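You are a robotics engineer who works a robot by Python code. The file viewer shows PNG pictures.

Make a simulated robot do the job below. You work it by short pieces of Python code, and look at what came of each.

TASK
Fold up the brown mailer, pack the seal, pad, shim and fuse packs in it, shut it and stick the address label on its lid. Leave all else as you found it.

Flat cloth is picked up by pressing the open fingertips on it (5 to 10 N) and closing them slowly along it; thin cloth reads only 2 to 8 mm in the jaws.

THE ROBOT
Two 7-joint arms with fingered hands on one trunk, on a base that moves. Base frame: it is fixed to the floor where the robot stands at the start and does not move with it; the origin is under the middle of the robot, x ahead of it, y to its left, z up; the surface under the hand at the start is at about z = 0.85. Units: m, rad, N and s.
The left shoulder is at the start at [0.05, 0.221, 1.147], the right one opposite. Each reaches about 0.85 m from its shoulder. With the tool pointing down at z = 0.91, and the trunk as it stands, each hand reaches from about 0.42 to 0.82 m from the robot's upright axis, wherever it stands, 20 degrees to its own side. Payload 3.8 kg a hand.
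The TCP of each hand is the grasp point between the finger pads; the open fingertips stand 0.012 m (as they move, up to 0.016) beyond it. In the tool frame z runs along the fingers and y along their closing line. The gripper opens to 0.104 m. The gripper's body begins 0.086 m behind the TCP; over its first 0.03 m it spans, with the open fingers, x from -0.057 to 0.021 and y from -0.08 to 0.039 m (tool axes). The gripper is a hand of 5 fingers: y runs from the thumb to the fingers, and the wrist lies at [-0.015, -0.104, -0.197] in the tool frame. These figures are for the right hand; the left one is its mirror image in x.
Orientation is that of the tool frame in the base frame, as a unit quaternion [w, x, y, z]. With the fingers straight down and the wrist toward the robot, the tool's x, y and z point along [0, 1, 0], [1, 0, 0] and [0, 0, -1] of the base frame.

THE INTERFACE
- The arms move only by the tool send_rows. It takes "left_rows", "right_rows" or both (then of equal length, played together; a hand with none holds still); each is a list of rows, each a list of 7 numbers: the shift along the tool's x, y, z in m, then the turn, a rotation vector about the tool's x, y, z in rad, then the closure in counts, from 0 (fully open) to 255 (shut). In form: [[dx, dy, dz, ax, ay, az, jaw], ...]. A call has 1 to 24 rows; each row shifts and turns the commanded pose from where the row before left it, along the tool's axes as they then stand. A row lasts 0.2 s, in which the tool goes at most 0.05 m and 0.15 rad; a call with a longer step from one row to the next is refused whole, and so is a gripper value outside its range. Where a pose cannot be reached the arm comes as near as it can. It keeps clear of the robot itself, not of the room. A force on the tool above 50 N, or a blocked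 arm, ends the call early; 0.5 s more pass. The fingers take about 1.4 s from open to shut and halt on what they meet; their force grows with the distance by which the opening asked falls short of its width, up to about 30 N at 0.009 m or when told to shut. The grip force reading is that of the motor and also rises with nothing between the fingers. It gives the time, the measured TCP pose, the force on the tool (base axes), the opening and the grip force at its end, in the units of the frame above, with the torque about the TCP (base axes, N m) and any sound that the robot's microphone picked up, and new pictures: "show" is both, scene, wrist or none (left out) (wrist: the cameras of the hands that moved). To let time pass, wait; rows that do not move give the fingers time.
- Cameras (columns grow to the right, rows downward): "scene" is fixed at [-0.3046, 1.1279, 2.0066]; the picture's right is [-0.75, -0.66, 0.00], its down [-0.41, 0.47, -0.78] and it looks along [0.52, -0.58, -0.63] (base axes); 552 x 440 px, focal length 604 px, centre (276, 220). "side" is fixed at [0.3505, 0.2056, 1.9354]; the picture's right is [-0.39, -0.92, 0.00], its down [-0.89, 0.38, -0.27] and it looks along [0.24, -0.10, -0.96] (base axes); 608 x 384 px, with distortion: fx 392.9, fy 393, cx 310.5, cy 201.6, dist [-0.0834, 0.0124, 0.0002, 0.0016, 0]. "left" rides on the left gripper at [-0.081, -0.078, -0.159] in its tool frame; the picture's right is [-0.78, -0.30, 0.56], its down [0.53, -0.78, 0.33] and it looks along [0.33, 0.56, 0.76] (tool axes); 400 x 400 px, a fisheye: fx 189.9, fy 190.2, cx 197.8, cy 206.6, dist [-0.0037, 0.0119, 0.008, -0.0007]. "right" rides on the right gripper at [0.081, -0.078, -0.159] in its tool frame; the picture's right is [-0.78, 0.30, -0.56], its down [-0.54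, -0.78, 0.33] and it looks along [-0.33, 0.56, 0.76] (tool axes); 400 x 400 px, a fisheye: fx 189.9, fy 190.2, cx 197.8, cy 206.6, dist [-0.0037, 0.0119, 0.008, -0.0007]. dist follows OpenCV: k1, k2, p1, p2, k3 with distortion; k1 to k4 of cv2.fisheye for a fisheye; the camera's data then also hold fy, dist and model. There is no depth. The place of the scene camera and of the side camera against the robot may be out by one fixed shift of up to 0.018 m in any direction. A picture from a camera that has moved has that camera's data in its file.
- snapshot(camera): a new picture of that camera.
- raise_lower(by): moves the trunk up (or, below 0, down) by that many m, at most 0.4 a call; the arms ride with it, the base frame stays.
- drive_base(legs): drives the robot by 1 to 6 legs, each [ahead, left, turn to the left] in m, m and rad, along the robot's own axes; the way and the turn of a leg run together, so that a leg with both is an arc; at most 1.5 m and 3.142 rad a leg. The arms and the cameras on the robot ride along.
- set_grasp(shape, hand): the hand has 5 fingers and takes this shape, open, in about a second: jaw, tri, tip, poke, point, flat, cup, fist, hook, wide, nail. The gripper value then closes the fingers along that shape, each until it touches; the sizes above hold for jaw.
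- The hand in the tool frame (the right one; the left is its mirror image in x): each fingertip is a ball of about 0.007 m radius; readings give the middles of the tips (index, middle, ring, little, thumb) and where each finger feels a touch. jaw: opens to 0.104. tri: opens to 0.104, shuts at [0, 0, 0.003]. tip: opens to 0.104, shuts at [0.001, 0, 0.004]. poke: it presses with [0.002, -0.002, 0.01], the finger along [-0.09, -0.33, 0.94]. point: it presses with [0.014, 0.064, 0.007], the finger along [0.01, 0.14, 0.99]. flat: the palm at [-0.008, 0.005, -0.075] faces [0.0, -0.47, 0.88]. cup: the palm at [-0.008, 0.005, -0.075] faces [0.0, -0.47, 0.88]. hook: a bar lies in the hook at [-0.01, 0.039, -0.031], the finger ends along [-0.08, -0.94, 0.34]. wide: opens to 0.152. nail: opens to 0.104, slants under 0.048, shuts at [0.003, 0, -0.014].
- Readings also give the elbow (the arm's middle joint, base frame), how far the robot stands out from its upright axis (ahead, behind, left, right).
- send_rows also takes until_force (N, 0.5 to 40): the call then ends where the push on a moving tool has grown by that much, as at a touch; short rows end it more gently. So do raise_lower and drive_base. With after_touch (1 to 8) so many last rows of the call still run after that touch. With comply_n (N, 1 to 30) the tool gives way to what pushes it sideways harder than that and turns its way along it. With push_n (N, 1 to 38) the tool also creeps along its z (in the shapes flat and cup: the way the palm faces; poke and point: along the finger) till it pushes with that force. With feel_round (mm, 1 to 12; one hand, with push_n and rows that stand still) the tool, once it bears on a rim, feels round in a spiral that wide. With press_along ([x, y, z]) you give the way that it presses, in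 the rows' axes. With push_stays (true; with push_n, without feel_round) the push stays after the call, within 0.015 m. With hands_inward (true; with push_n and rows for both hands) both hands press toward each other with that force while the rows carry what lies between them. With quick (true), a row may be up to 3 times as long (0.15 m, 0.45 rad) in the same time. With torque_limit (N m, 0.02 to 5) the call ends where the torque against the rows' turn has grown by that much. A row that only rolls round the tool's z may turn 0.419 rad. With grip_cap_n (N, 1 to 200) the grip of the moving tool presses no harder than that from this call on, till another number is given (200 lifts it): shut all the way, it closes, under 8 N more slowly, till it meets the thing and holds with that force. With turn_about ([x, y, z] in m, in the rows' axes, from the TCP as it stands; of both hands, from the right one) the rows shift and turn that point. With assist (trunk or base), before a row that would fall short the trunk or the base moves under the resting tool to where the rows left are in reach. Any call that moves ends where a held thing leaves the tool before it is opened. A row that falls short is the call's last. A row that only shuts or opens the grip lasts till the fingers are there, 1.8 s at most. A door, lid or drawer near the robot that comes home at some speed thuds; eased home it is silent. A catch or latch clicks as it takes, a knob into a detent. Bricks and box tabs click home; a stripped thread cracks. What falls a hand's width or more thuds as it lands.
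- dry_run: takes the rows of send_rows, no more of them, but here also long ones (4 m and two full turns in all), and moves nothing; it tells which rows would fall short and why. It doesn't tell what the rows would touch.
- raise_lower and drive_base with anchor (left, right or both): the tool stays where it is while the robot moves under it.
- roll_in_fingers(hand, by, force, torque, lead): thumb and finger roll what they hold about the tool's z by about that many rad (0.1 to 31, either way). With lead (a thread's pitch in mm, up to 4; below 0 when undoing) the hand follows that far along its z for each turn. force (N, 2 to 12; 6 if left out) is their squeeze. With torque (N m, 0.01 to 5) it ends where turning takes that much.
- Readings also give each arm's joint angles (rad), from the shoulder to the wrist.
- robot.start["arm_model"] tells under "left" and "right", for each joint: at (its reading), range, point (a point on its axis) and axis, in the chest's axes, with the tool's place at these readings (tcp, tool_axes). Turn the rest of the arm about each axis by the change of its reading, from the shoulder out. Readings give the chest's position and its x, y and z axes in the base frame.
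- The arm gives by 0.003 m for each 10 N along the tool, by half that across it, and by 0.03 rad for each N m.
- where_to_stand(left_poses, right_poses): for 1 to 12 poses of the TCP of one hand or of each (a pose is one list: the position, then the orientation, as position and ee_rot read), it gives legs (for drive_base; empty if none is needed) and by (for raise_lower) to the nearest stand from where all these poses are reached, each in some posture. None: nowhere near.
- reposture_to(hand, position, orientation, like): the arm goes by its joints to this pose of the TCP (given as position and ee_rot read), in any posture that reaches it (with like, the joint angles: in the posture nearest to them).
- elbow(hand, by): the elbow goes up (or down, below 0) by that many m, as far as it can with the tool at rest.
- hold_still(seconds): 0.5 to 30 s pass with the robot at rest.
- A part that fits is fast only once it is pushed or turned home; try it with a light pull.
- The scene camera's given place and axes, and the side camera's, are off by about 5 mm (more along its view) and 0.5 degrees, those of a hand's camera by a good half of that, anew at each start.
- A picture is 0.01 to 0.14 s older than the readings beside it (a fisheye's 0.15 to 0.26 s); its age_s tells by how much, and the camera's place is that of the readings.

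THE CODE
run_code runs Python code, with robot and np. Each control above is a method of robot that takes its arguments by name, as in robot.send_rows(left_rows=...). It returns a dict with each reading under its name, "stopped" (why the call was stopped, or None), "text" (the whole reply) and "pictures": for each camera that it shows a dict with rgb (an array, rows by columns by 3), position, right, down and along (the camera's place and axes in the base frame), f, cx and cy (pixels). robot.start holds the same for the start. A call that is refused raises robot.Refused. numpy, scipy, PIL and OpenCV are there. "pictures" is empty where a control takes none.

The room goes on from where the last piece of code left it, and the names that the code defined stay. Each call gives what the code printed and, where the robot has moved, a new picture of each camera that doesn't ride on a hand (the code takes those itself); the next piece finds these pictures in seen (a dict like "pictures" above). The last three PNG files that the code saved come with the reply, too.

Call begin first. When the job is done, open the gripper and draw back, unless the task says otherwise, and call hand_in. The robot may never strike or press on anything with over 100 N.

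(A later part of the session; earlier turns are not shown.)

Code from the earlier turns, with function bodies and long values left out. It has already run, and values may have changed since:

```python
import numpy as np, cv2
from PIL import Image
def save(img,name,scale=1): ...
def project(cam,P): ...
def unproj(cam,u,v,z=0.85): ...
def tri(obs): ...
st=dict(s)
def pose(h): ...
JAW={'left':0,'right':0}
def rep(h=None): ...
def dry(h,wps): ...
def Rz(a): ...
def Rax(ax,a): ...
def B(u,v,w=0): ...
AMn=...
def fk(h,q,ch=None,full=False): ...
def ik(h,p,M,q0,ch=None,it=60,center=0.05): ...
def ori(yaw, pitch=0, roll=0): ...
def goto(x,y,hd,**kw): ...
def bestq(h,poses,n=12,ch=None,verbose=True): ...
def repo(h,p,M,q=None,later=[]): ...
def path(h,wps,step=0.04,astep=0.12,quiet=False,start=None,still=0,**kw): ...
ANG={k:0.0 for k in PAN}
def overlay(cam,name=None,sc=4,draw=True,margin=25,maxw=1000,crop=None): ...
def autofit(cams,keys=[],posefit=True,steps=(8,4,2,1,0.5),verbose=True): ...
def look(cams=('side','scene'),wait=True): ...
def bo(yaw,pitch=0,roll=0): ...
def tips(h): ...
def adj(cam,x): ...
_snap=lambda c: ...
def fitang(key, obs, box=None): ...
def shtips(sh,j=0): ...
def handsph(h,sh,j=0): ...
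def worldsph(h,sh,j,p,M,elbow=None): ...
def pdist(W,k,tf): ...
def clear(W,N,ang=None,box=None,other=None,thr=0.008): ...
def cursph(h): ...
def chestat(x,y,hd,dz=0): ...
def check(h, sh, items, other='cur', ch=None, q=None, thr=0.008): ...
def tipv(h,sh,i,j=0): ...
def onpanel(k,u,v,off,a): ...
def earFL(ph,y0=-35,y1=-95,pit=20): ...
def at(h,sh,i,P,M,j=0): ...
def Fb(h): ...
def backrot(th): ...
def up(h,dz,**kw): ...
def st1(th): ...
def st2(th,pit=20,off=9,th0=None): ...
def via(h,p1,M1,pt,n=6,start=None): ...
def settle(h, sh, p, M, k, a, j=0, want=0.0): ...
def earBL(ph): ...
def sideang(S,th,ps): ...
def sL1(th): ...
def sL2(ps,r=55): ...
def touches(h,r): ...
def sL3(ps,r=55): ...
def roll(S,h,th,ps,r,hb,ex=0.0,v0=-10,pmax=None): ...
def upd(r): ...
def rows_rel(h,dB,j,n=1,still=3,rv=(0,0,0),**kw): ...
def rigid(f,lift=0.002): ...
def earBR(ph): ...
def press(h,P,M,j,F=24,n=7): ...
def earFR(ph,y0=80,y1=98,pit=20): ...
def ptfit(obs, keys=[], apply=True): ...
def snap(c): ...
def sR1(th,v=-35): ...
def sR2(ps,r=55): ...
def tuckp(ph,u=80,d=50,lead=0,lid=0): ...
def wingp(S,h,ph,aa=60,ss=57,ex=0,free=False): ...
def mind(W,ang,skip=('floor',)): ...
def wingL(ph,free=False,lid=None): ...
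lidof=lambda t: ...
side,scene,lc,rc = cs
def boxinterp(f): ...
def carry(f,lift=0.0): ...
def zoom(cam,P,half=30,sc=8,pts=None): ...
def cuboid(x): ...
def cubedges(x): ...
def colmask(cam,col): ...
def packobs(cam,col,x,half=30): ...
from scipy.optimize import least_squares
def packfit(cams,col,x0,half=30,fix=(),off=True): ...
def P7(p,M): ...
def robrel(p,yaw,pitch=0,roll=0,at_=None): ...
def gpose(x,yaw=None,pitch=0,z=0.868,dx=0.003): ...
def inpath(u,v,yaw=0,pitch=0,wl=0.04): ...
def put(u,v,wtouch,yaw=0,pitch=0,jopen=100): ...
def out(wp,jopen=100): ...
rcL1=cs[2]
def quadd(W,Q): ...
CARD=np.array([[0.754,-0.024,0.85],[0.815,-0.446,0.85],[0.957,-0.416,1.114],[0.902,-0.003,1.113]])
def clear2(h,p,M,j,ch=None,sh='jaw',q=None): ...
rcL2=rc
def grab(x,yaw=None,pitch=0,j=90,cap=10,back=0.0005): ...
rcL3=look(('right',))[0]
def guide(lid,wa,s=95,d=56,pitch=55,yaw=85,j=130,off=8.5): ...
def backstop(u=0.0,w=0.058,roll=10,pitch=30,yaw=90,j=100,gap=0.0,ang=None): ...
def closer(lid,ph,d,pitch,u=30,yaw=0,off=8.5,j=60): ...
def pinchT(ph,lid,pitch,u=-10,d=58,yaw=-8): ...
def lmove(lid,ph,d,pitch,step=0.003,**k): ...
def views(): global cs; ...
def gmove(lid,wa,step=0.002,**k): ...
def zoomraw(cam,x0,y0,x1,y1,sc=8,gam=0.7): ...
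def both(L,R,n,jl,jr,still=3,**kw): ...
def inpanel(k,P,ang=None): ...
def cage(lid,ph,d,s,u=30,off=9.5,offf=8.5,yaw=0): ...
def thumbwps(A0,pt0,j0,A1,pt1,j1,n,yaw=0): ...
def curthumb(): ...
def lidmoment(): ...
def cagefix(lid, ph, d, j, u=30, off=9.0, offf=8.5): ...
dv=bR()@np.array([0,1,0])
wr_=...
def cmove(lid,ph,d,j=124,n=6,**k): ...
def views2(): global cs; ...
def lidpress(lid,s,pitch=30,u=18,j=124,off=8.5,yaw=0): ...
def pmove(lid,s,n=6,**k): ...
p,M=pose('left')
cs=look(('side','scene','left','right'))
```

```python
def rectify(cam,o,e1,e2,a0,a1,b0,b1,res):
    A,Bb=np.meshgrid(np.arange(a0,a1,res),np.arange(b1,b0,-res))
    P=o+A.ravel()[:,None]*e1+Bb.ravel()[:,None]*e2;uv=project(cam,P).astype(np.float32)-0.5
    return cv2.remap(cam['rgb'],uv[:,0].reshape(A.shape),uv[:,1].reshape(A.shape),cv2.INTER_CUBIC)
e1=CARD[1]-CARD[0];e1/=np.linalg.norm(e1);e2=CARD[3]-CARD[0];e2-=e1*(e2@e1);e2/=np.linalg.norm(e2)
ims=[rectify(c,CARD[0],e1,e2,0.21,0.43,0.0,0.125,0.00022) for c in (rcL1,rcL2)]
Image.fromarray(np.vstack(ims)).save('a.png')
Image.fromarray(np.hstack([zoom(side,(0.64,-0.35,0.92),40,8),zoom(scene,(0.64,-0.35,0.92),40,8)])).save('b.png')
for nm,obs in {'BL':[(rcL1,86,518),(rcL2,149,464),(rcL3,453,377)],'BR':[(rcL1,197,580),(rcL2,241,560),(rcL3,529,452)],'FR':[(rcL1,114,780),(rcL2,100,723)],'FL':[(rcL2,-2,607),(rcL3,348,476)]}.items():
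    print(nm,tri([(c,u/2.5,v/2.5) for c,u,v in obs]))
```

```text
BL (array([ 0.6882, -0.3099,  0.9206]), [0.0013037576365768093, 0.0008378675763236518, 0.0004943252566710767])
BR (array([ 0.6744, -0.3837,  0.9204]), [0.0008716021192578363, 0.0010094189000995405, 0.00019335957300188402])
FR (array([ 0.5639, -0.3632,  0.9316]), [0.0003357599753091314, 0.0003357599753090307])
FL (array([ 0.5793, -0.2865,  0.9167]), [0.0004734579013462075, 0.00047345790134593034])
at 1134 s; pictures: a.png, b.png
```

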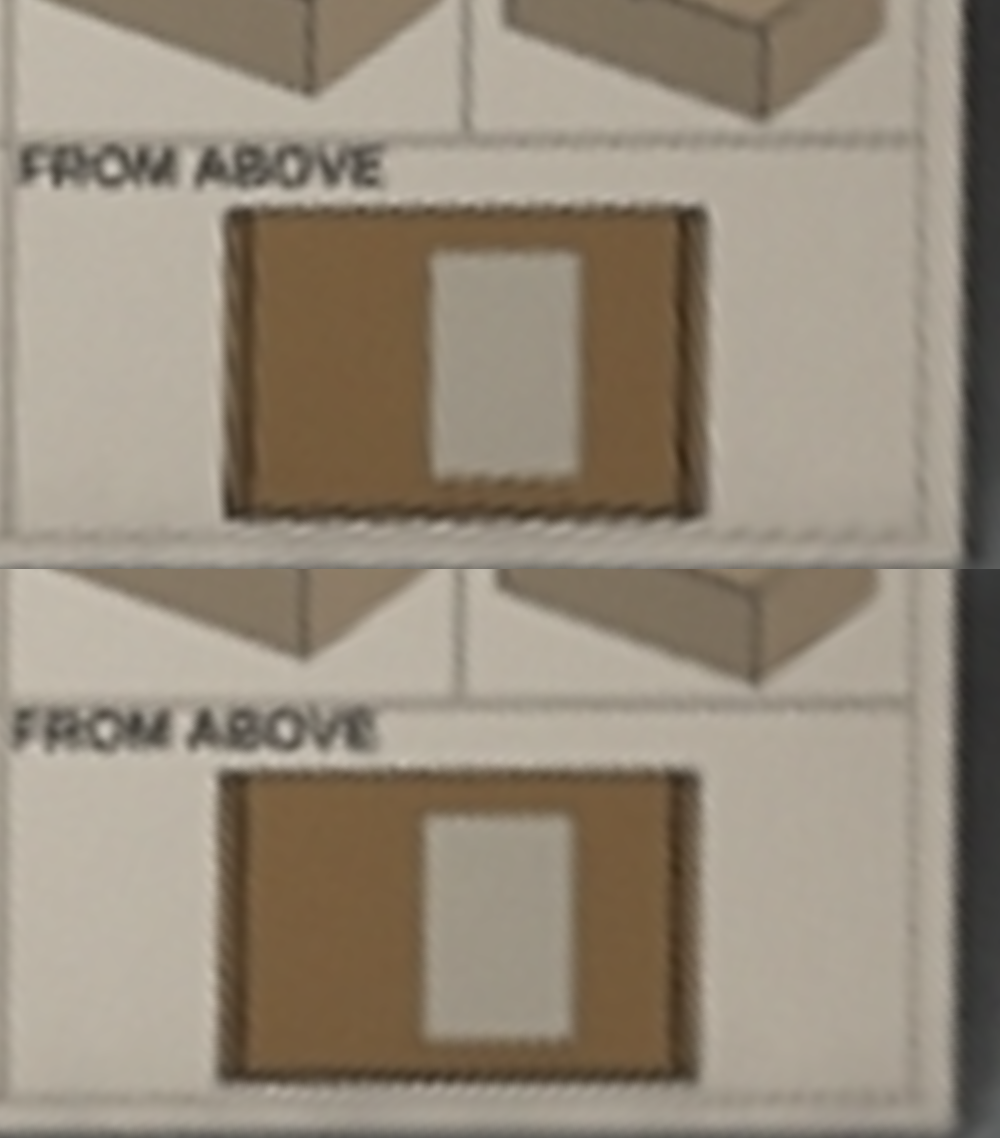

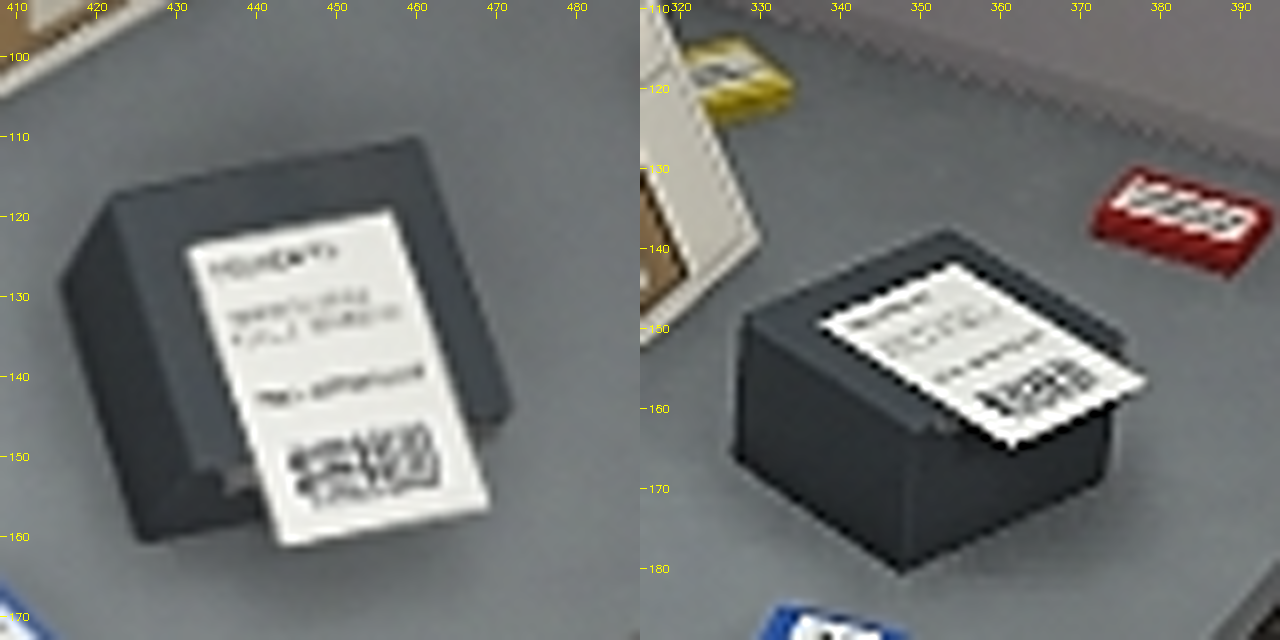

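```python
r=path('left',[(B(-0.42,-0.05,0.22),bo(10,20),60)],step=0.03,quiet=True)
r=goto(0.0,0.06,0)
rep('right');rep('left')
LAB={'c':np.array([0.626,-0.336,0.9205]),'a':-11.0}
def Lp(u,v,w=0): return LAB['c']+Rz(LAB['a'])@np.array([v,-u,w])
Ml=ori(LAB['a'],80);pl=Lp(0,-0.043)
pre=pl-Ml[:,2]*0.07
q=bestq('right',[(pre+[0,0,0.08],ori(LAB['a'],70)),(pre,Ml),(pl,Ml)],n=12)
q0=np.array(st['right_joint angles']);print(q0)
for f in np.linspace(0,1,7):
    o=fk('right',q0+(q-q0)*f,full=True);print(np.round(o[0],3),np.round(o[2][3],3),np.round(o[2][5],3))
check('right','jaw',[('pre',pre,Ml,170,{}),('pinch',pl,Ml,170,{})],q=q,thr=0.03)
```

```text
[-0.0006, 0.0573, -0.011] None
right p [ 0.4651 -0.278   1.0392] z [ 0.3   0.18 -0.94] y [0.8  0.49 0.35] F [0.3, 0.2, 0.5] gap 0.0507 gf 0.0
left p [0.5677 0.4066 1.0695] z [ 0.34 -0.01 -0.94] y [ 0.94 -0.01  0.34] F [-0.2, 0.1, 0.2] gap 0.0793 gf 0.0
bestq (np.float64(-0.20950275130732976), np.float64(5.567783134402181e-16), array([ 1.3754,  1.6703, -1.758 ,  2.3038, -0.9585, -1.1258,  2.2347]), array([ 0.0523, -0.4563,  1.1245]))
[ 0.707  2.054 -0.595  2.129  2.517 -0.452 -0.709]
[ 0.468 -0.277  1.04 ] [ 0.013 -0.429  1.246] [ 0.333 -0.376  1.189]
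[ 0.438 -0.321  0.963] [ 0.01  -0.438  1.221] [ 0.326 -0.38   1.147]
[ 0.424 -0.37   0.909] [ 0.012 -0.445  1.197] [ 0.32  -0.374  1.106]
[ 0.434 -0.411  0.886] [ 0.017 -0.45   1.175] [ 0.315 -0.36   1.069]
[ 0.466 -0.426  0.9  ] [ 0.026 -0.454  1.155] [ 0.311 -0.339  1.035]
[ 0.504 -0.397  0.947] [ 0.038 -0.456  1.138] [ 0.305 -0.314  1.006]
[ 0.516 -0.315  1.013] [ 0.052 -0.456  1.124] [ 0.296 -0.287  0.982]
pre ik 0.51 []
pinch ik 0.54 ['TABLE-th 14']
at 1138 s; pictures: scene, side
```

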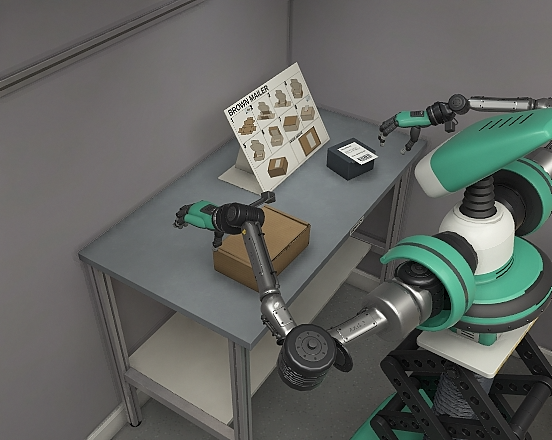

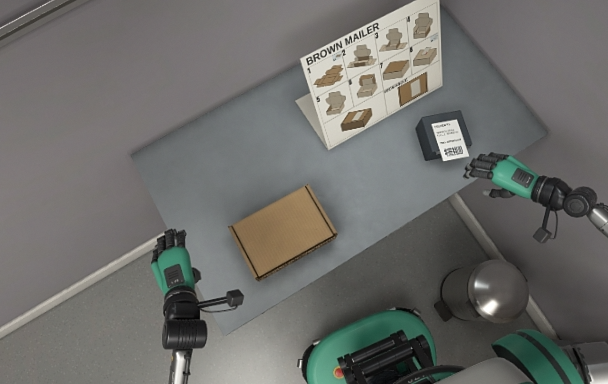

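```python
for z in (0,0.3,0.8): print(z,unproj(cs[0],531,343,z),unproj(cs[0],560,358,z),unproj(cs[0],606,356,z))
for x,y,hd in [(-0.06,0.06,0),(-0.06,0.06,-10),(-0.08,0.12,-10)]:
    ch=chestat(x,y,hd);print(x,y,hd)
    q=np.array([0.3,0.4,0,1.9,0.2,-0.9,0])
    for p,M in [(pre+[0,0,0.08],ori(LAB['a'],70)),(pre,Ml),(pl,Ml),(pl+[0,0,0.08],Ml)]:
        q,e,mg,el=ik('right',p,M,q,ch,center=0.01);print('  ',round(e,4),round(mg,2),q.round(2),el)
print(AMn['right'].keys())
```

```text
0 [-0.2199 -0.7033  0.    ] [-0.3418 -0.8007  0.    ] [-0.4356 -1.0199  0.    ]
0.3 [-0.1309 -0.5631  0.3   ] [-0.2339 -0.6454  0.3   ] [-0.3132 -0.8306  0.3   ]
0.8 [ 0.0173 -0.3295  0.8   ] [-0.0542 -0.3866  0.8   ] [-0.1092 -0.5152  0.8   ]
-0.06 0.06 0
   0.0 0.39 [ 0.07  0.22  0.31  2.12  0.11 -0.22  0.15] [ 0.0015 -0.2334  0.8455]
   0.0 0.55 [0.01 0.15 0.28 1.84 0.1  0.31 0.1 ] [-0.0144 -0.2111  0.8409]
   0.0 0.61 [0.24 0.2  0.22 1.54 0.11 0.37 0.08] [ 0.0523 -0.2251  0.8483]
   0.0 0.63 [0.28 0.23 0.24 1.74 0.14 0.14 0.07] [ 0.0608 -0.2321  0.8518]
-0.06 0.06 -10
   0.0 0.51 [ 0.24  0.19  0.08  2.    0.09 -0.22  0.11] [ 0.0013 -0.2319  0.8463]
   0.0 0.55 [0.17 0.15 0.06 1.71 0.09 0.31 0.06] [-0.0155 -0.2157  0.8411]
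   0.0 0.56 [0.41 0.16 0.01 1.39 0.12 0.4  0.04] [ 0.0512 -0.2298  0.8576]
   0.0 0.57 [0.44 0.17 0.03 1.59 0.14 0.17 0.02] [ 0.0579 -0.2348  0.8612]
-0.08 0.12 -10
   0.0 0.68 [ 0.33  0.35  0.11  1.83  0.32 -0.15  0.04] [-0.0041 -0.2204  0.8647]
   0.0 0.74 [0.28 0.34 0.02 1.54 0.32 0.37 0.02] [-0.0158 -0.2138  0.8598]
   0.0 0.74 [ 0.55  0.34 -0.1   1.17  0.31  0.49  0.05] [ 0.0546 -0.2224  0.8852]
   0.0 0.76 [ 0.56  0.36 -0.04  1.4   0.34  0.25  0.01] [ 0.0544 -0.2288  0.8882]
dict_keys(['at', 'pt', 'ax', 'tcp', 'T', 'lo', 'hi'])
at 1138 s; pictures: none, as the robot has not moved
```

```python
pt_,Mt_=np.array([0.54,-0.30,1.08]),ori(-8,60)
qt,e,mg,el=ik('right',pt_,Mt_,np.array([0.2,0.3,0.2,2.0,0.2,-0.4,0.1]),None,center=0.01);print(qt,e,mg,el)
print(dry('right',[(np.array([0.5,-0.29,1.08]),ori(10,40)),(pt_,Mt_)]))
for f in np.linspace(0,1,7):
    o=fk('right',q0+(qt-q0)*f,full=True);print(np.round(o[0],3),np.round(o[2][3],3),np.round(o[2][5],3))
```

```text
[ 0.1423  0.3754  0.3554  2.3691  0.271  -0.7336  0.1872] 1.0484480069445984e-16 0.14414167236650544 [ 0.0785 -0.2798  0.8612]
every row is in reach
right fingertips at the last pose, as now bent (base frame): [[0.561, -0.297, 1.106], [0.559, -0.313, 1.106], [0.554, -0.329, 1.109], [0.542, -0.343, 1.117], [0.527, -0.298, 1.05]]
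[ 0.468 -0.277  1.04 ] [ 0.013 -0.429  1.246] [ 0.333 -0.376  1.189]
[ 0.48  -0.2    1.017] [ 0.058 -0.451  1.183] [ 0.36  -0.321  1.161]
[ 0.495 -0.143  1.021] [ 0.092 -0.454  1.111] [ 0.368 -0.279  1.146]
[ 0.516 -0.118  1.046] [ 0.11  -0.436  1.036] [ 0.366 -0.255  1.139]
[ 0.539 -0.135  1.079] [ 0.113 -0.399  0.965] [ 0.356 -0.251  1.131]
[ 0.553 -0.199  1.097] [ 0.101 -0.346  0.904] [ 0.34  -0.263  1.116]
[ 0.54 -0.3   1.08] [ 0.079 -0.28   0.861] [ 0.317 -0.284  1.088]
at 1138 s; pictures: scene, side
```

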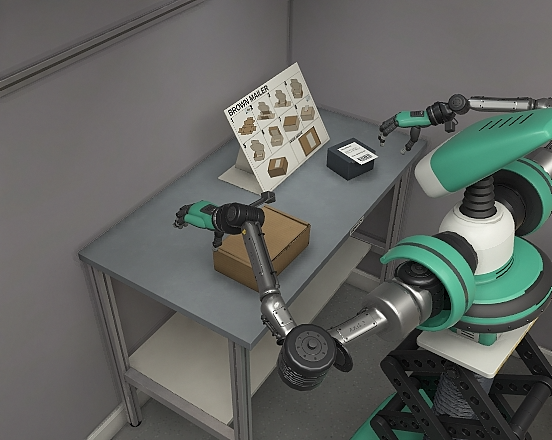

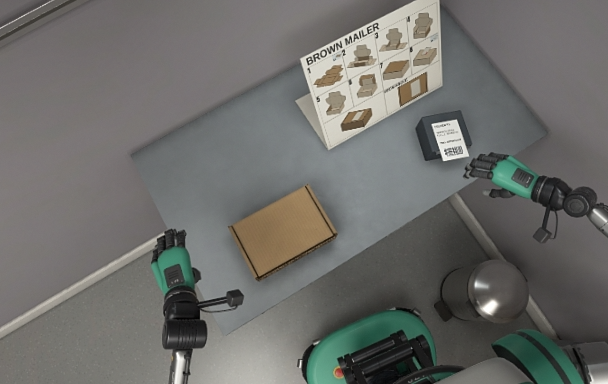

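```python
pt_=np.array([0.58,-0.30,1.08])
qt,e,mg,el=ik('right',pt_,Mt_,qt,None,center=0.01)
r=repo('right',pt_,Mt_,qt)
r=goto(-0.07,0.11,-8)
rep('right');rep('left')
wpl=[(pre+[-0.01,0,0.07],ori(LAB['a'],72),150),(pre+[-0.01,0,0.012],Ml,150)]
print(dry('right',wpl))
```

```text
right p [ 0.5811 -0.2994  1.0804] z [ 0.86 -0.12 -0.5 ] y [ 0.49 -0.07  0.87] F [-0.5, -0.1, 0.2] gap 0.0507 gf 0.0
[-0.108, 1.466, 0.178, 2.232, -0.323, -0.78, 1.714] [0.0733, -0.4559, 1.0959]
[-0.0697, 0.1112, -0.13] None
right p [ 0.4577 -0.319   1.0804] z [ 0.84 -0.23 -0.5 ] y [ 0.48 -0.13  0.87] F [-0.1, -0.4, -0.4] gap 0.0507 gf 0.0
left p [0.5356 0.3824 1.07  ] z [ 0.34 -0.05 -0.94] y [ 0.93 -0.13  0.34] F [0.6, -0.6, -0.1] gap 0.0793 gf 0.0
every row is in reach
right fingertips at the last pose, as now bent (base frame): [[0.517, -0.31, 0.975], [0.514, -0.327, 0.975], [0.507, -0.342, 0.977], [0.493, -0.356, 0.981], [0.504, -0.314, 0.91]]
at 1144 s; pictures: scene, side
```

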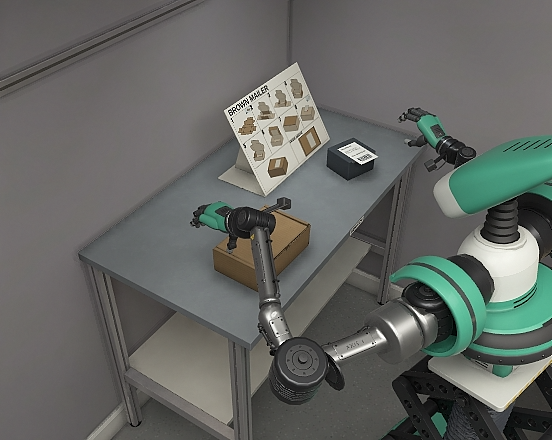

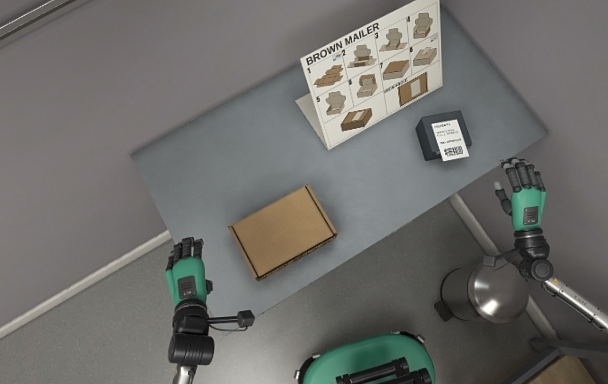

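```python
r=path('right',wpl[:1],step=0.025,still=1);print(st['right_joint angles'],st['right_elbow'])
r=upd(robot.elbow(hand='right',by=-0.12));print(st['right_joint angles'],st['right_elbow'])
rcA=look(('right',))[0]
r=path('right',wpl[1:],step=0.02,still=2);print(st['right_joint angles'],st['right_elbow'])
cs=look(('side','scene','right','left'));rcB=cs[2]
def labpoly(): return [np.array([Lp(-0.0375,-0.0565),Lp(0.0375,-0.0565),Lp(0.0375,0.0565),Lp(-0.0375,0.0565)])]
Image.fromarray(np.hstack([zoom(c,LAB['c'],55,7,labpoly()) for c in (rcA,rcB)])).save('a.png')
Image.fromarray(np.hstack([zoom(c,LAB['c'],55,7) for c in (rcA,rcB)])).save('b.png')
save(rcB['rgb'],'c.png',2)
```

```text
> right joints allow a turn about the tool's z of: [4.014, -1.047]
right p [ 0.5063 -0.3112  1.003 ] z [ 0.93 -0.18 -0.31] y [ 0.3  -0.06  0.95] F [-1.1, 1.2, 0.0] gap 0.0434 gf 0.1
[0.239, 0.962, -0.248, 1.913, -1.161, -0.534, 2.012] [-0.0326, -0.3555, 0.9582]
[0.213, 0.312, 0.178, 1.911, 0.344, -0.099, -0.014] [-0.0149, -0.2156, 0.853]
  > right joints allow a turn about the tool's z of: [0.698, -4.189]
right p [ 0.5064 -0.3177  0.9429] z [ 0.97 -0.19 -0.17] y [ 0.17 -0.03  0.98] F [0.1, 0.3, 0.8] gap 0.0434 gf 0.0
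[0.168, 0.379, 0.07, 1.679, 0.461, 0.34, -0.091] [-0.0274, -0.2258, 0.8599]
at 1150 s; pictures: scene, side, a.png, b.png, c.png
```

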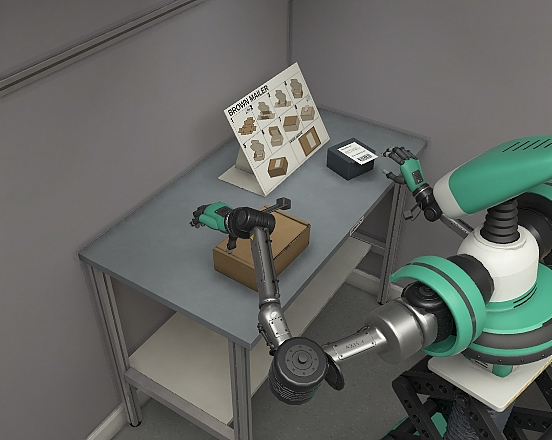

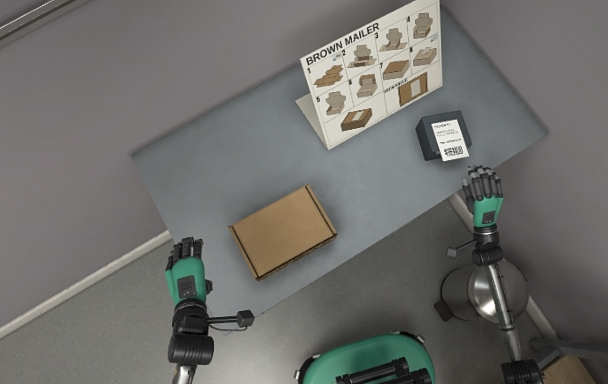

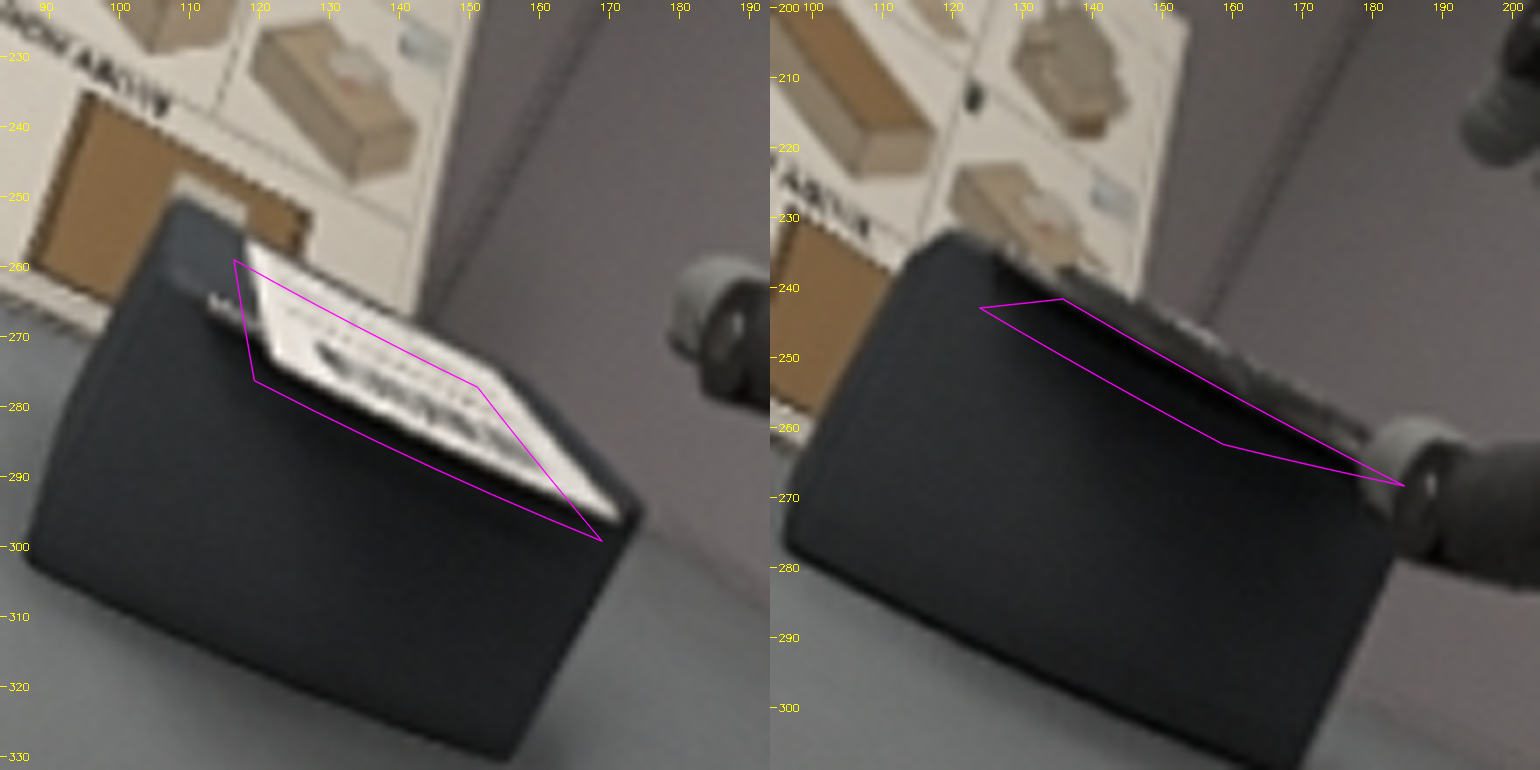

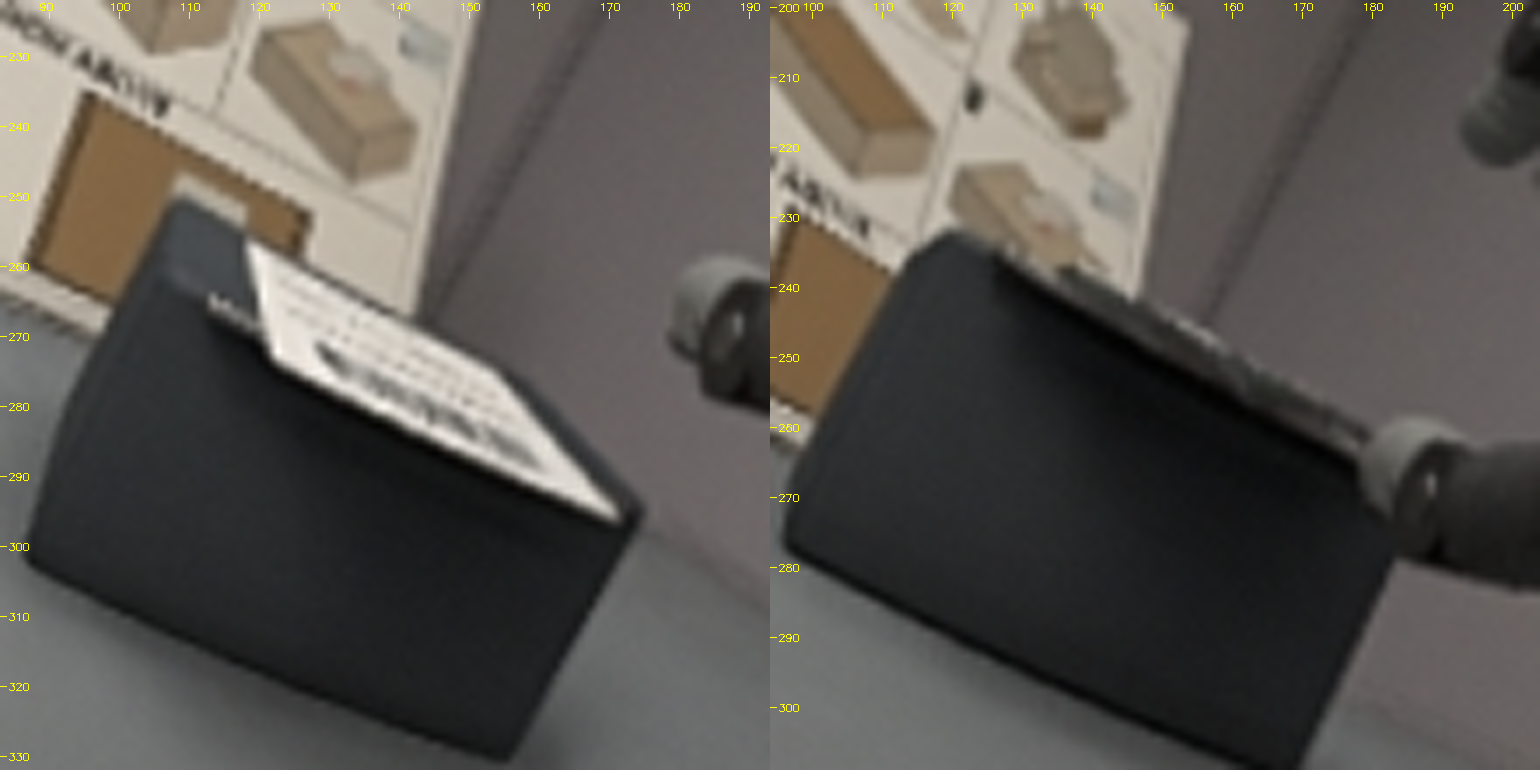

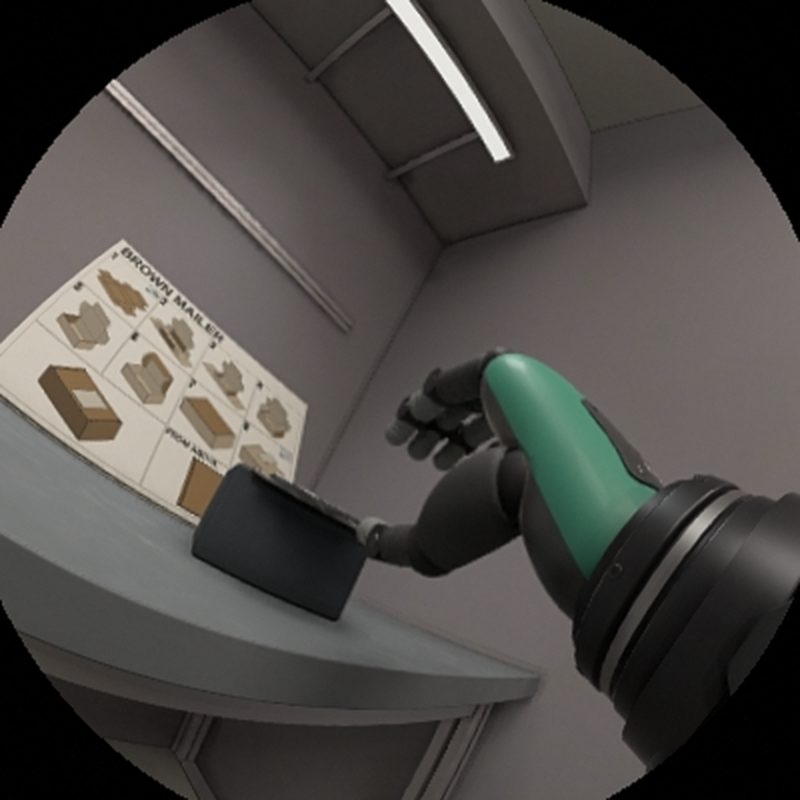

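```python
def labP(x):
    R_=Rz(x[3])@Rax([0,1,0],-x[6]);return np.array([x[:3]+R_@np.array([sv*x[5]/2,-su*x[4]/2,0]) for su,sv in ((-1,-1),(1,-1),(1,1),(-1,1))])
# corners: 0 FL, 1 FR, 2 BR, 3 BL
obs=[(rcL1,3,86/2.5,518/2.5),(rcL1,2,197/2.5,580/2.5),(rcL1,1,114/2.5,780/2.5),
     (rcL2,3,149/2.5,464/2.5),(rcL2,2,241/2.5,560/2.5),(rcL2,1,100/2.5,723/2.5),
     (rcL3,3,453/2.5,377/2.5),(rcL3,2,529/2.5,452/2.5),(rcL3,0,348/2.5,476/2.5),
     (rcA,3,117.7,256),(rcA,2,153.5,274.3),(rcA,1,171.5,296.3),(rcA,0,121.7,273.3)]
def res(y,usecal):
    x=y[:7];out=[]
    for c,i,u,v in obs:
        cc=dict(c)
        if usecal:
            cc['position']=c['position']+c['right']*y[7]+c['down']*y[8]+c['along']*y[9]
        out+=list(project(cc,labP(x)[i])[0]+(y[10:12] if usecal else 0)-[u,v])
    return np.r_[out,y[7:10]*150,y[10:12]*0.5]
for uc in (0,1):
    s=least_squares(res,np.r_[LAB['c'],-11,0.075,0.113,0,np.zeros(5)],args=(uc,),x_scale=[.001]*3+[1,.001,.001,1]+[.001]*3+[1,1]);print(s.x.round(4),np.sqrt(np.mean(s.fun**2)))
for nm,(a_,b_) in {'FL':((442.8,161.2),(361.3,165)),'FR':((469.3,156.4),(378.5,156.5)),'BR':((456.5,119),(353.8,141.5)),'BL':((431.2,124),(337.3,149.3))}.items():
    print(nm,tri([(side,*a_),(scene,*b_)]))
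p,M=pose('right');T_=np.array(st['right_fingertips'])@M.T+p
img=cv2.resize(rcB['rgb'][190:300,160:270],None,fx=8,fy=8,interpolation=cv2.INTER_CUBIC)
for t_ in T_:
    uv=project(rcB,t_)[0];rad=190*0.007/np.linalg.norm(t_-rcB['position'])
    cv2.circle(img,(int((uv[0]-160)*8),int((uv[1]-190)*8)),int(rad*8),(255,0,255),1)
Image.fromarray(img).save('a.png')
```

```text
[  0.6245  -0.3361   0.925  -10.9602   0.0749   0.1127  -0.2644   0.       0.       0.       0.       0.    ] 0.7869786028169544
[  0.6207  -0.3354   0.923  -11.1629   0.075    0.1139   0.2769   0.0002   0.0022  -0.004    0.137   -0.439 ] 0.3952062785445929
FL (array([ 0.5755, -0.2942,  0.9153]), [0.0019319850995039689, 0.0019319850995043145])
FR (array([ 0.5584, -0.3685,  0.9195]), [0.0025670573019782204, 0.0025670573019786003])
BR (array([ 0.6747, -0.392 ,  0.9192]), [0.0028675584378226415, 0.0028675584378225027])
BL (array([ 0.6896, -0.3174,  0.9167]), [0.0024110341037380514, 0.002411034103738276])
at 1150 s; pictures: a.png
```

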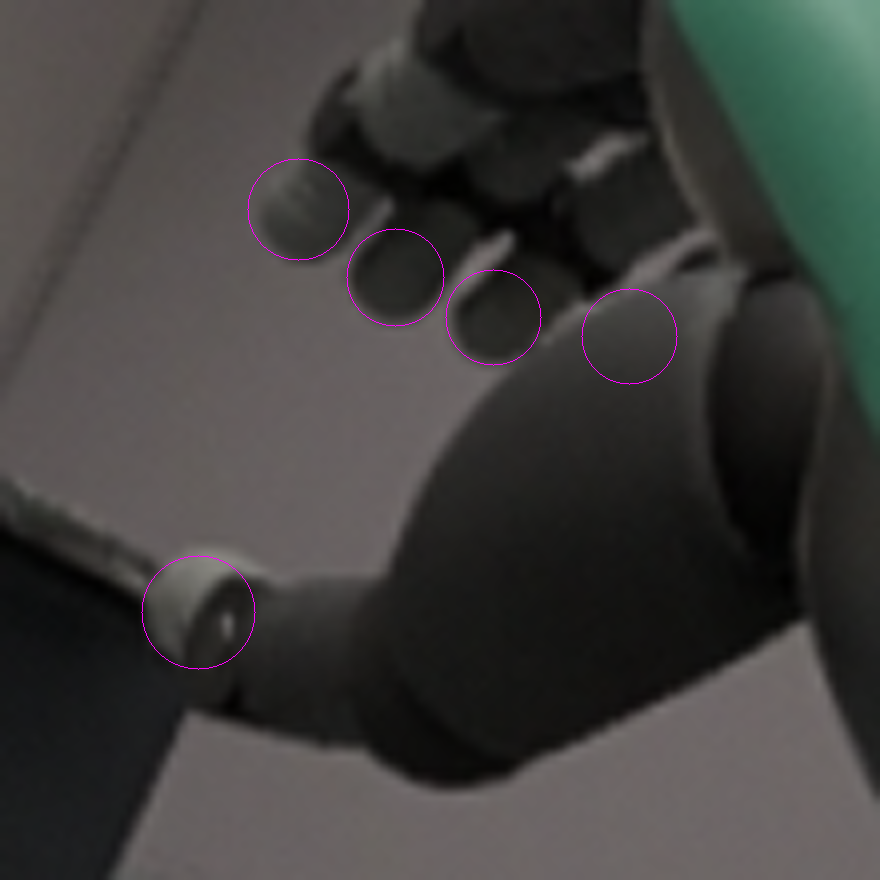

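```python
LAB={'c':np.array([0.6222,-0.3357,0.9235]),'a':-11.1}
def toL(P): 
    d=Rz(-LAB['a'])@(np.array(P)-LAB['c']);return np.array([-d[1],d[0],d[2]])
for uv in [(18,538),(175,702),(22,574),(146,700),(162,416),(297,553)]: print(uv,(toL(unproj(rcL2,uv[0]/2.5,uv[1]/2.5,0.922))*1000).round())
Ml=ori(LAB['a'],84)
pl=Lp(0,-0.0435)-Ml@np.array([-0.002,-0.0005,0.0035])
check('right','jaw',[('pre',pl-Ml[:,2]*0.04,Ml,180,{}),('pinch',pl,Ml,180,{})],thr=0.03)
pa=pl-Rz(LAB['a'])@np.array([0.035,0,0])
r=path('right',[(pa,Ml,180)],step=0.012,still=2)
rc=look(('right',))[0]
Image.fromarray(zoom(rc,Lp(0,-0.05),55,8,labpoly())).save('a.png')
print([(toL(B(*t))*1000).round() for t in tips('right')])
```

```text
(18, 538) [-57. -21.  -1.]
(175, 702) [ 58. -20.  -1.]
(22, 574) [-41. -31.  -1.]
(146, 700) [ 47. -29.  -1.]
(162, 416) [-57.  85.  -1.]
(297, 553) [58. 84. -1.]
pre ik 0.78 ['TABLE-th 19']
pinch ik 0.79 ['TABLE-th 14']
  > right joints allow a turn about the tool's z of: [0.873, -4.538]
right p [ 0.5434 -0.3184  0.9264] z [ 0.98 -0.19 -0.1 ] y [ 0.1  -0.02  0.99] F [0.1, -0.3, -0.5] gap 0.032 gf 0.1
[array([ -8., -74.,  25.]), array([ 10., -75.,  25.]), array([ 26., -78.,  26.]), array([ 41., -90.,  28.]), array([ -1., -81., -20.])]
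at 1151 s; pictures: scene, side, a.png
```

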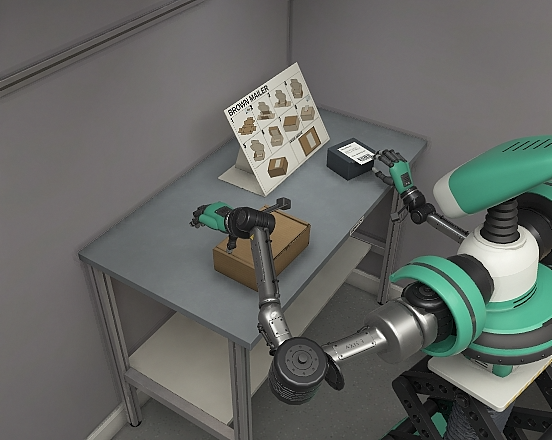

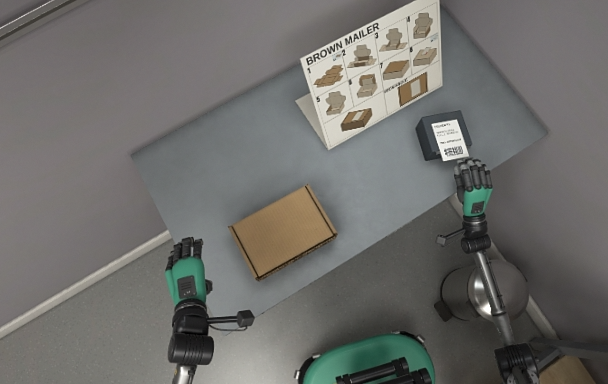

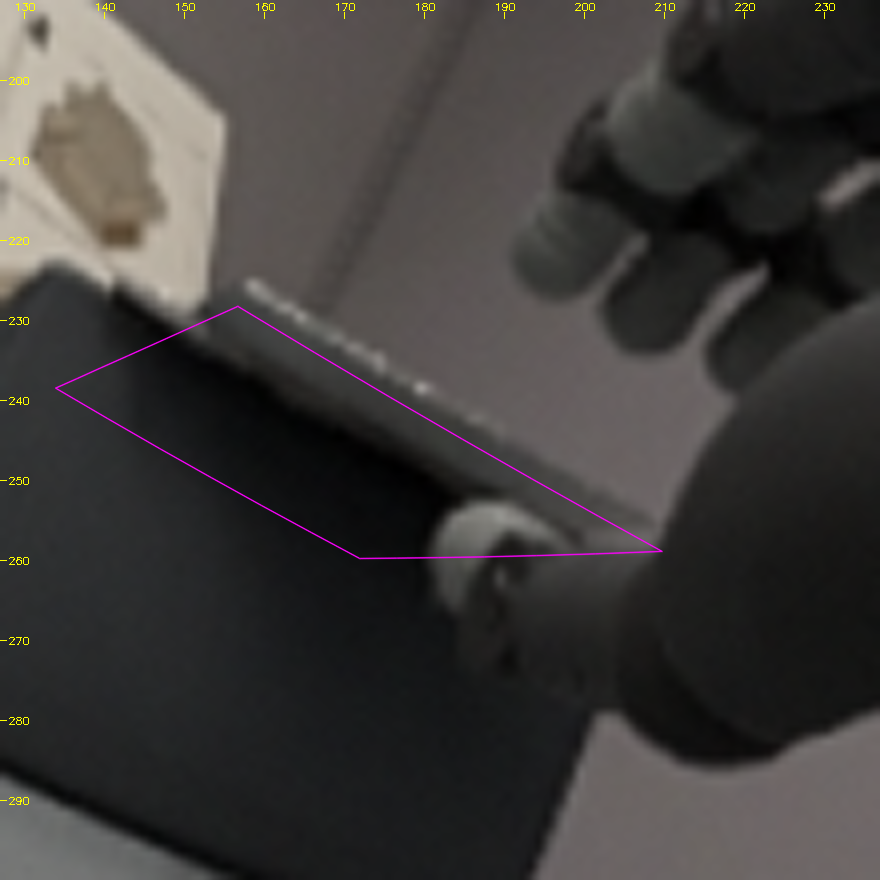

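```python
LAB['c'][2]=0.9255
def rowsL(d,j,n=2,still=2,**kw):
    M=pose('right')[1];dd=M.T@Rz(LAB['a'])@np.array([d[1],-d[0],d[2]])/n
    r=upd(robot.send_rows(right_rows=[list(map(float,dd))+[0,0,0,j]]*n+[[0,0,0,0,0,0,j]]*still,**kw));JAW['right']=j
    print(j,'F',st['right_contact_force'],'gap',st['right_finger_gap'],st['right_gripper_force'],'tips',[(toL(B(*t))*1000).round() for t in tips('right')[[0,1,4]]],[(i,(toL(B(*np.array(t)/1000))*1000).round()) for i,t in touches('right',r)],r['stopped']);return r
r=rowsL((0,0.035,0),180,n=5)
r=rowsL((0,0,0),215,n=1)
r=rowsL((0,0,0),235,n=1)
rc=look(('right',))[0]
Image.fromarray(zoom(rc,Lp(0,-0.05),55,8,labpoly())).save('a.png')
```

```text
180 F [-0.3, -0.7, 0.6] gap 0.0291 0.0 tips [array([ -7., -40.,  21.]), array([ 10., -40.,  21.]), array([ -0., -47., -24.])] [] None
215 F [0.2, -0.4, -0.2] gap 0.016 0.0 tips [array([ -8., -41.,  13.]), array([ 10., -41.,  13.]), array([ -2., -45., -16.])] [] None
235 F [-0.7, 0.1, 0.7] gap 0.0082 0.1 tips [array([ -7., -41.,  10.]), array([ 10., -41.,  10.]), array([ -1., -45., -12.])] [] None
at 1155 s; pictures: scene, side, a.png
```

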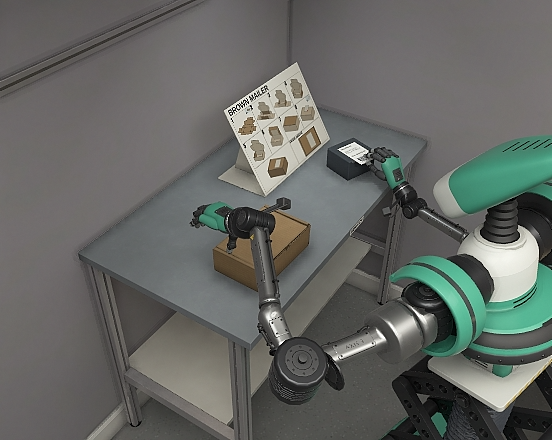

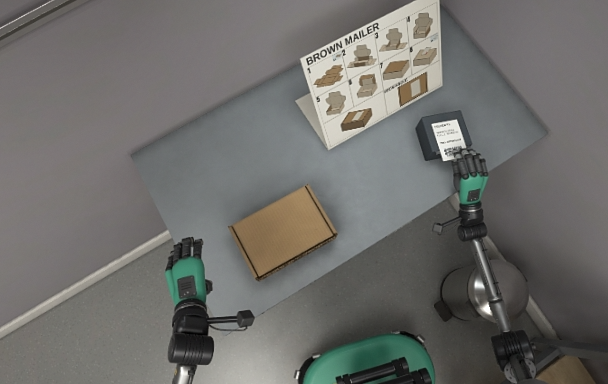

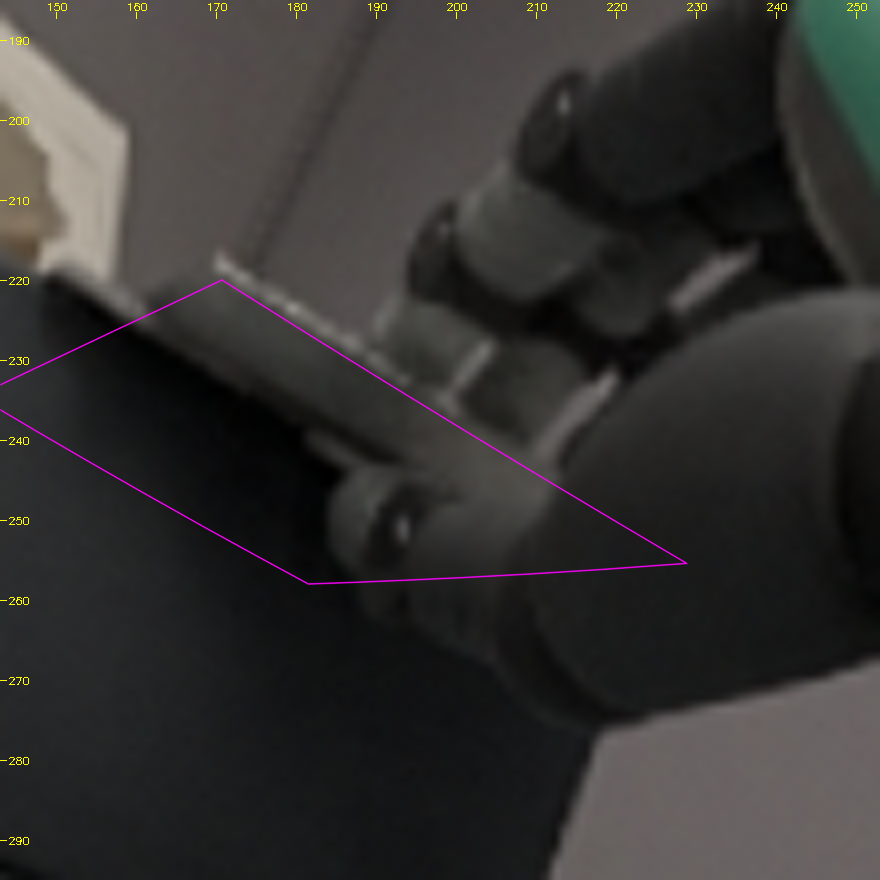

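```python
p,M=pose('right');c_=p+M@np.array([0,0,0.0035]);M2=ori(LAB['a'],89)
r=path('right',[(c_+[0,0,0.002]-M2@np.array([0,0,0.0035]),M2,235,4)],still=2,quiet=True)
r=rowsL((0,0,0),235,n=1)
r=rowsL((0,0,0),255,n=1,grip_cap_n=12)
rc=look(('right',))[0]
Image.fromarray(zoom(rc,Lp(0,-0.05),55,8,labpoly())).save('a.png')
```

```text
235 F [0.5, 0.6, -0.6] gap 0.0082 0.0 tips [array([ -8., -43.,  12.]), array([  9., -43.,  12.]), array([ -2., -46., -12.])] [] None
255 F [0.4, -0.8, 1.7] gap 0.0 12.3 tips [array([ -8., -42.,   8.]), array([  8., -43.,   7.]), array([ -3., -44.,  -4.])] [(0, array([ -9., -43.,   3.])), (1, array([  8., -43.,   1.])), (2, array([ 24., -47.,   0.])), (4, array([ -4., -44.,   1.]))] None
at 1159 s; pictures: scene, side, a.png
```

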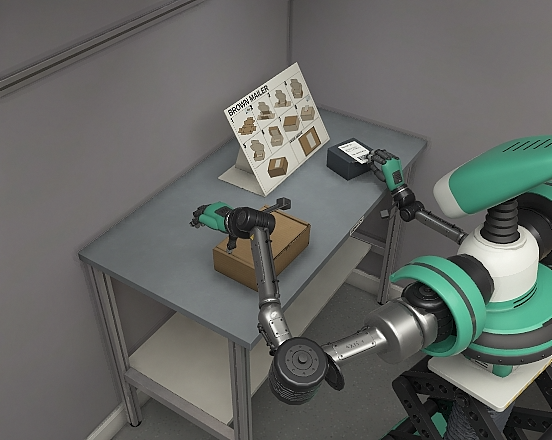

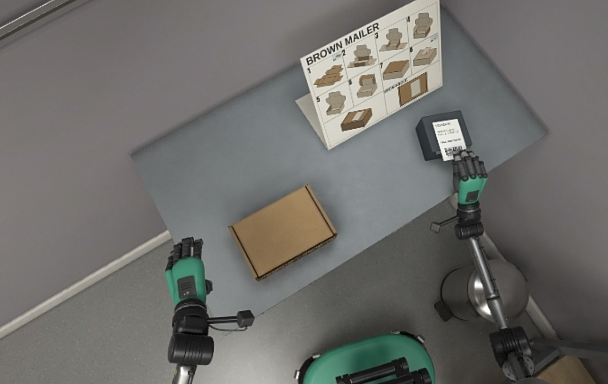

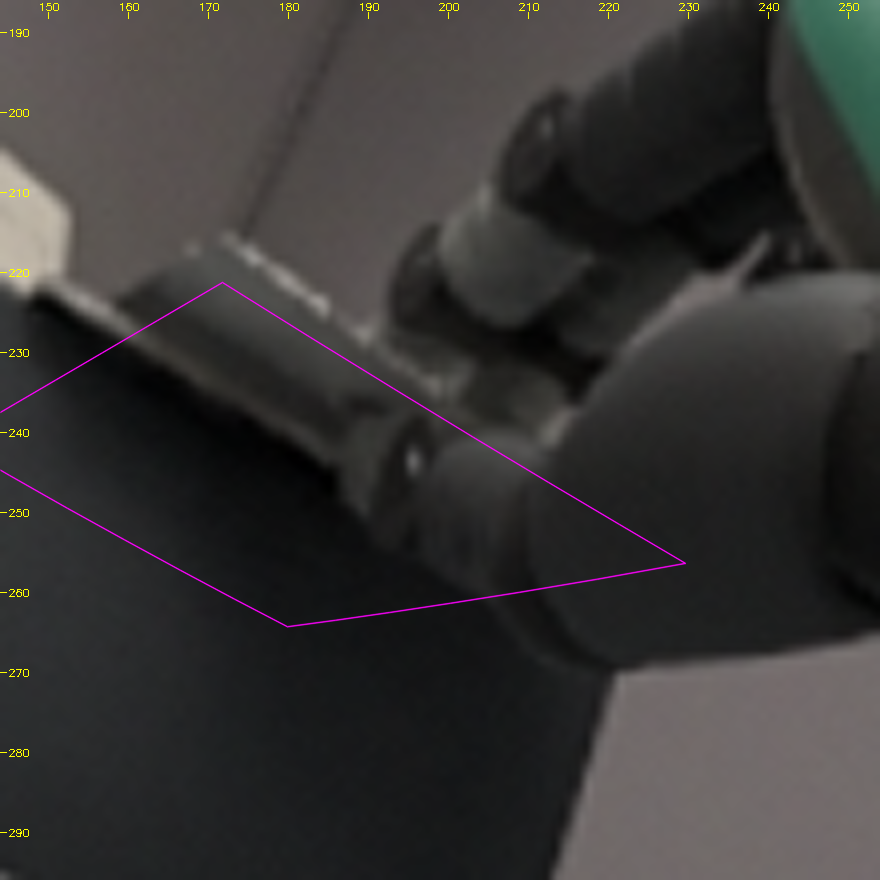

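```python
for d in [(0,0,0.004),(0,0,0.006),(0,-0.002,0.01),(0,-0.003,0.015)]:
    r=rowsL(d,255,n=3)
    if r['stopped']: break
cs=look(('side','scene','right'))
Image.fromarray(np.hstack([zoom(cs[0],(0.62,-0.335,0.94),40,8),zoom(cs[1],(0.62,-0.335,0.94),40,8)])).save('b.png')
Image.fromarray(zoomraw(cs[2],110,170,260,320,6,0.7)).save('a.png')
```

```text
255 F [-0.2, -0.9, -0.2] gap 0.0 12.4 tips [array([ -8., -41.,  12.]), array([  9., -42.,  10.]), array([ -2., -43.,  -1.])] [(0, array([ -6., -42.,   6.])), (1, array([  9., -41.,   5.])), (2, array([ 26., -46.,   1.])), (4, array([ -2., -44.,   5.]))] None
255 F [-0.4, -0.3, -0.5] gap 0.0 11.8 tips [array([-10., -42.,  18.]), array([  7., -43.,  16.]), array([ -4., -43.,   6.])] [(0, array([-10., -44.,  12.])), (1, array([  6., -43.,  11.])), (2, array([ 25., -48.,   7.])), (4, array([ -4., -44.,  11.]))] None
255 F [0.3, -0.3, 0.1] gap 0.0 12.0 tips [array([ -9., -46.,  27.]), array([  8., -46.,  25.]), array([ -3., -47.,  15.])] [(0, array([ -9., -47.,  22.])), (1, array([  8., -47.,  19.])), (2, array([ 25., -51.,  16.])), (4, array([ -3., -47.,  20.]))] None
255 F [0.7, 0.3, 0.0] gap 0.0 12.4 tips [array([-10., -46.,  43.]), array([  7., -47.,  41.]), array([ -4., -48.,  31.])] [(0, array([-10., -47.,  37.])), (1, array([  8., -47.,  34.])), (2, array([ 24., -52.,  32.])), (4, array([ -2., -48.,  36.]))] None
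at 1164 s; pictures: scene, side, b.png, a.png
```

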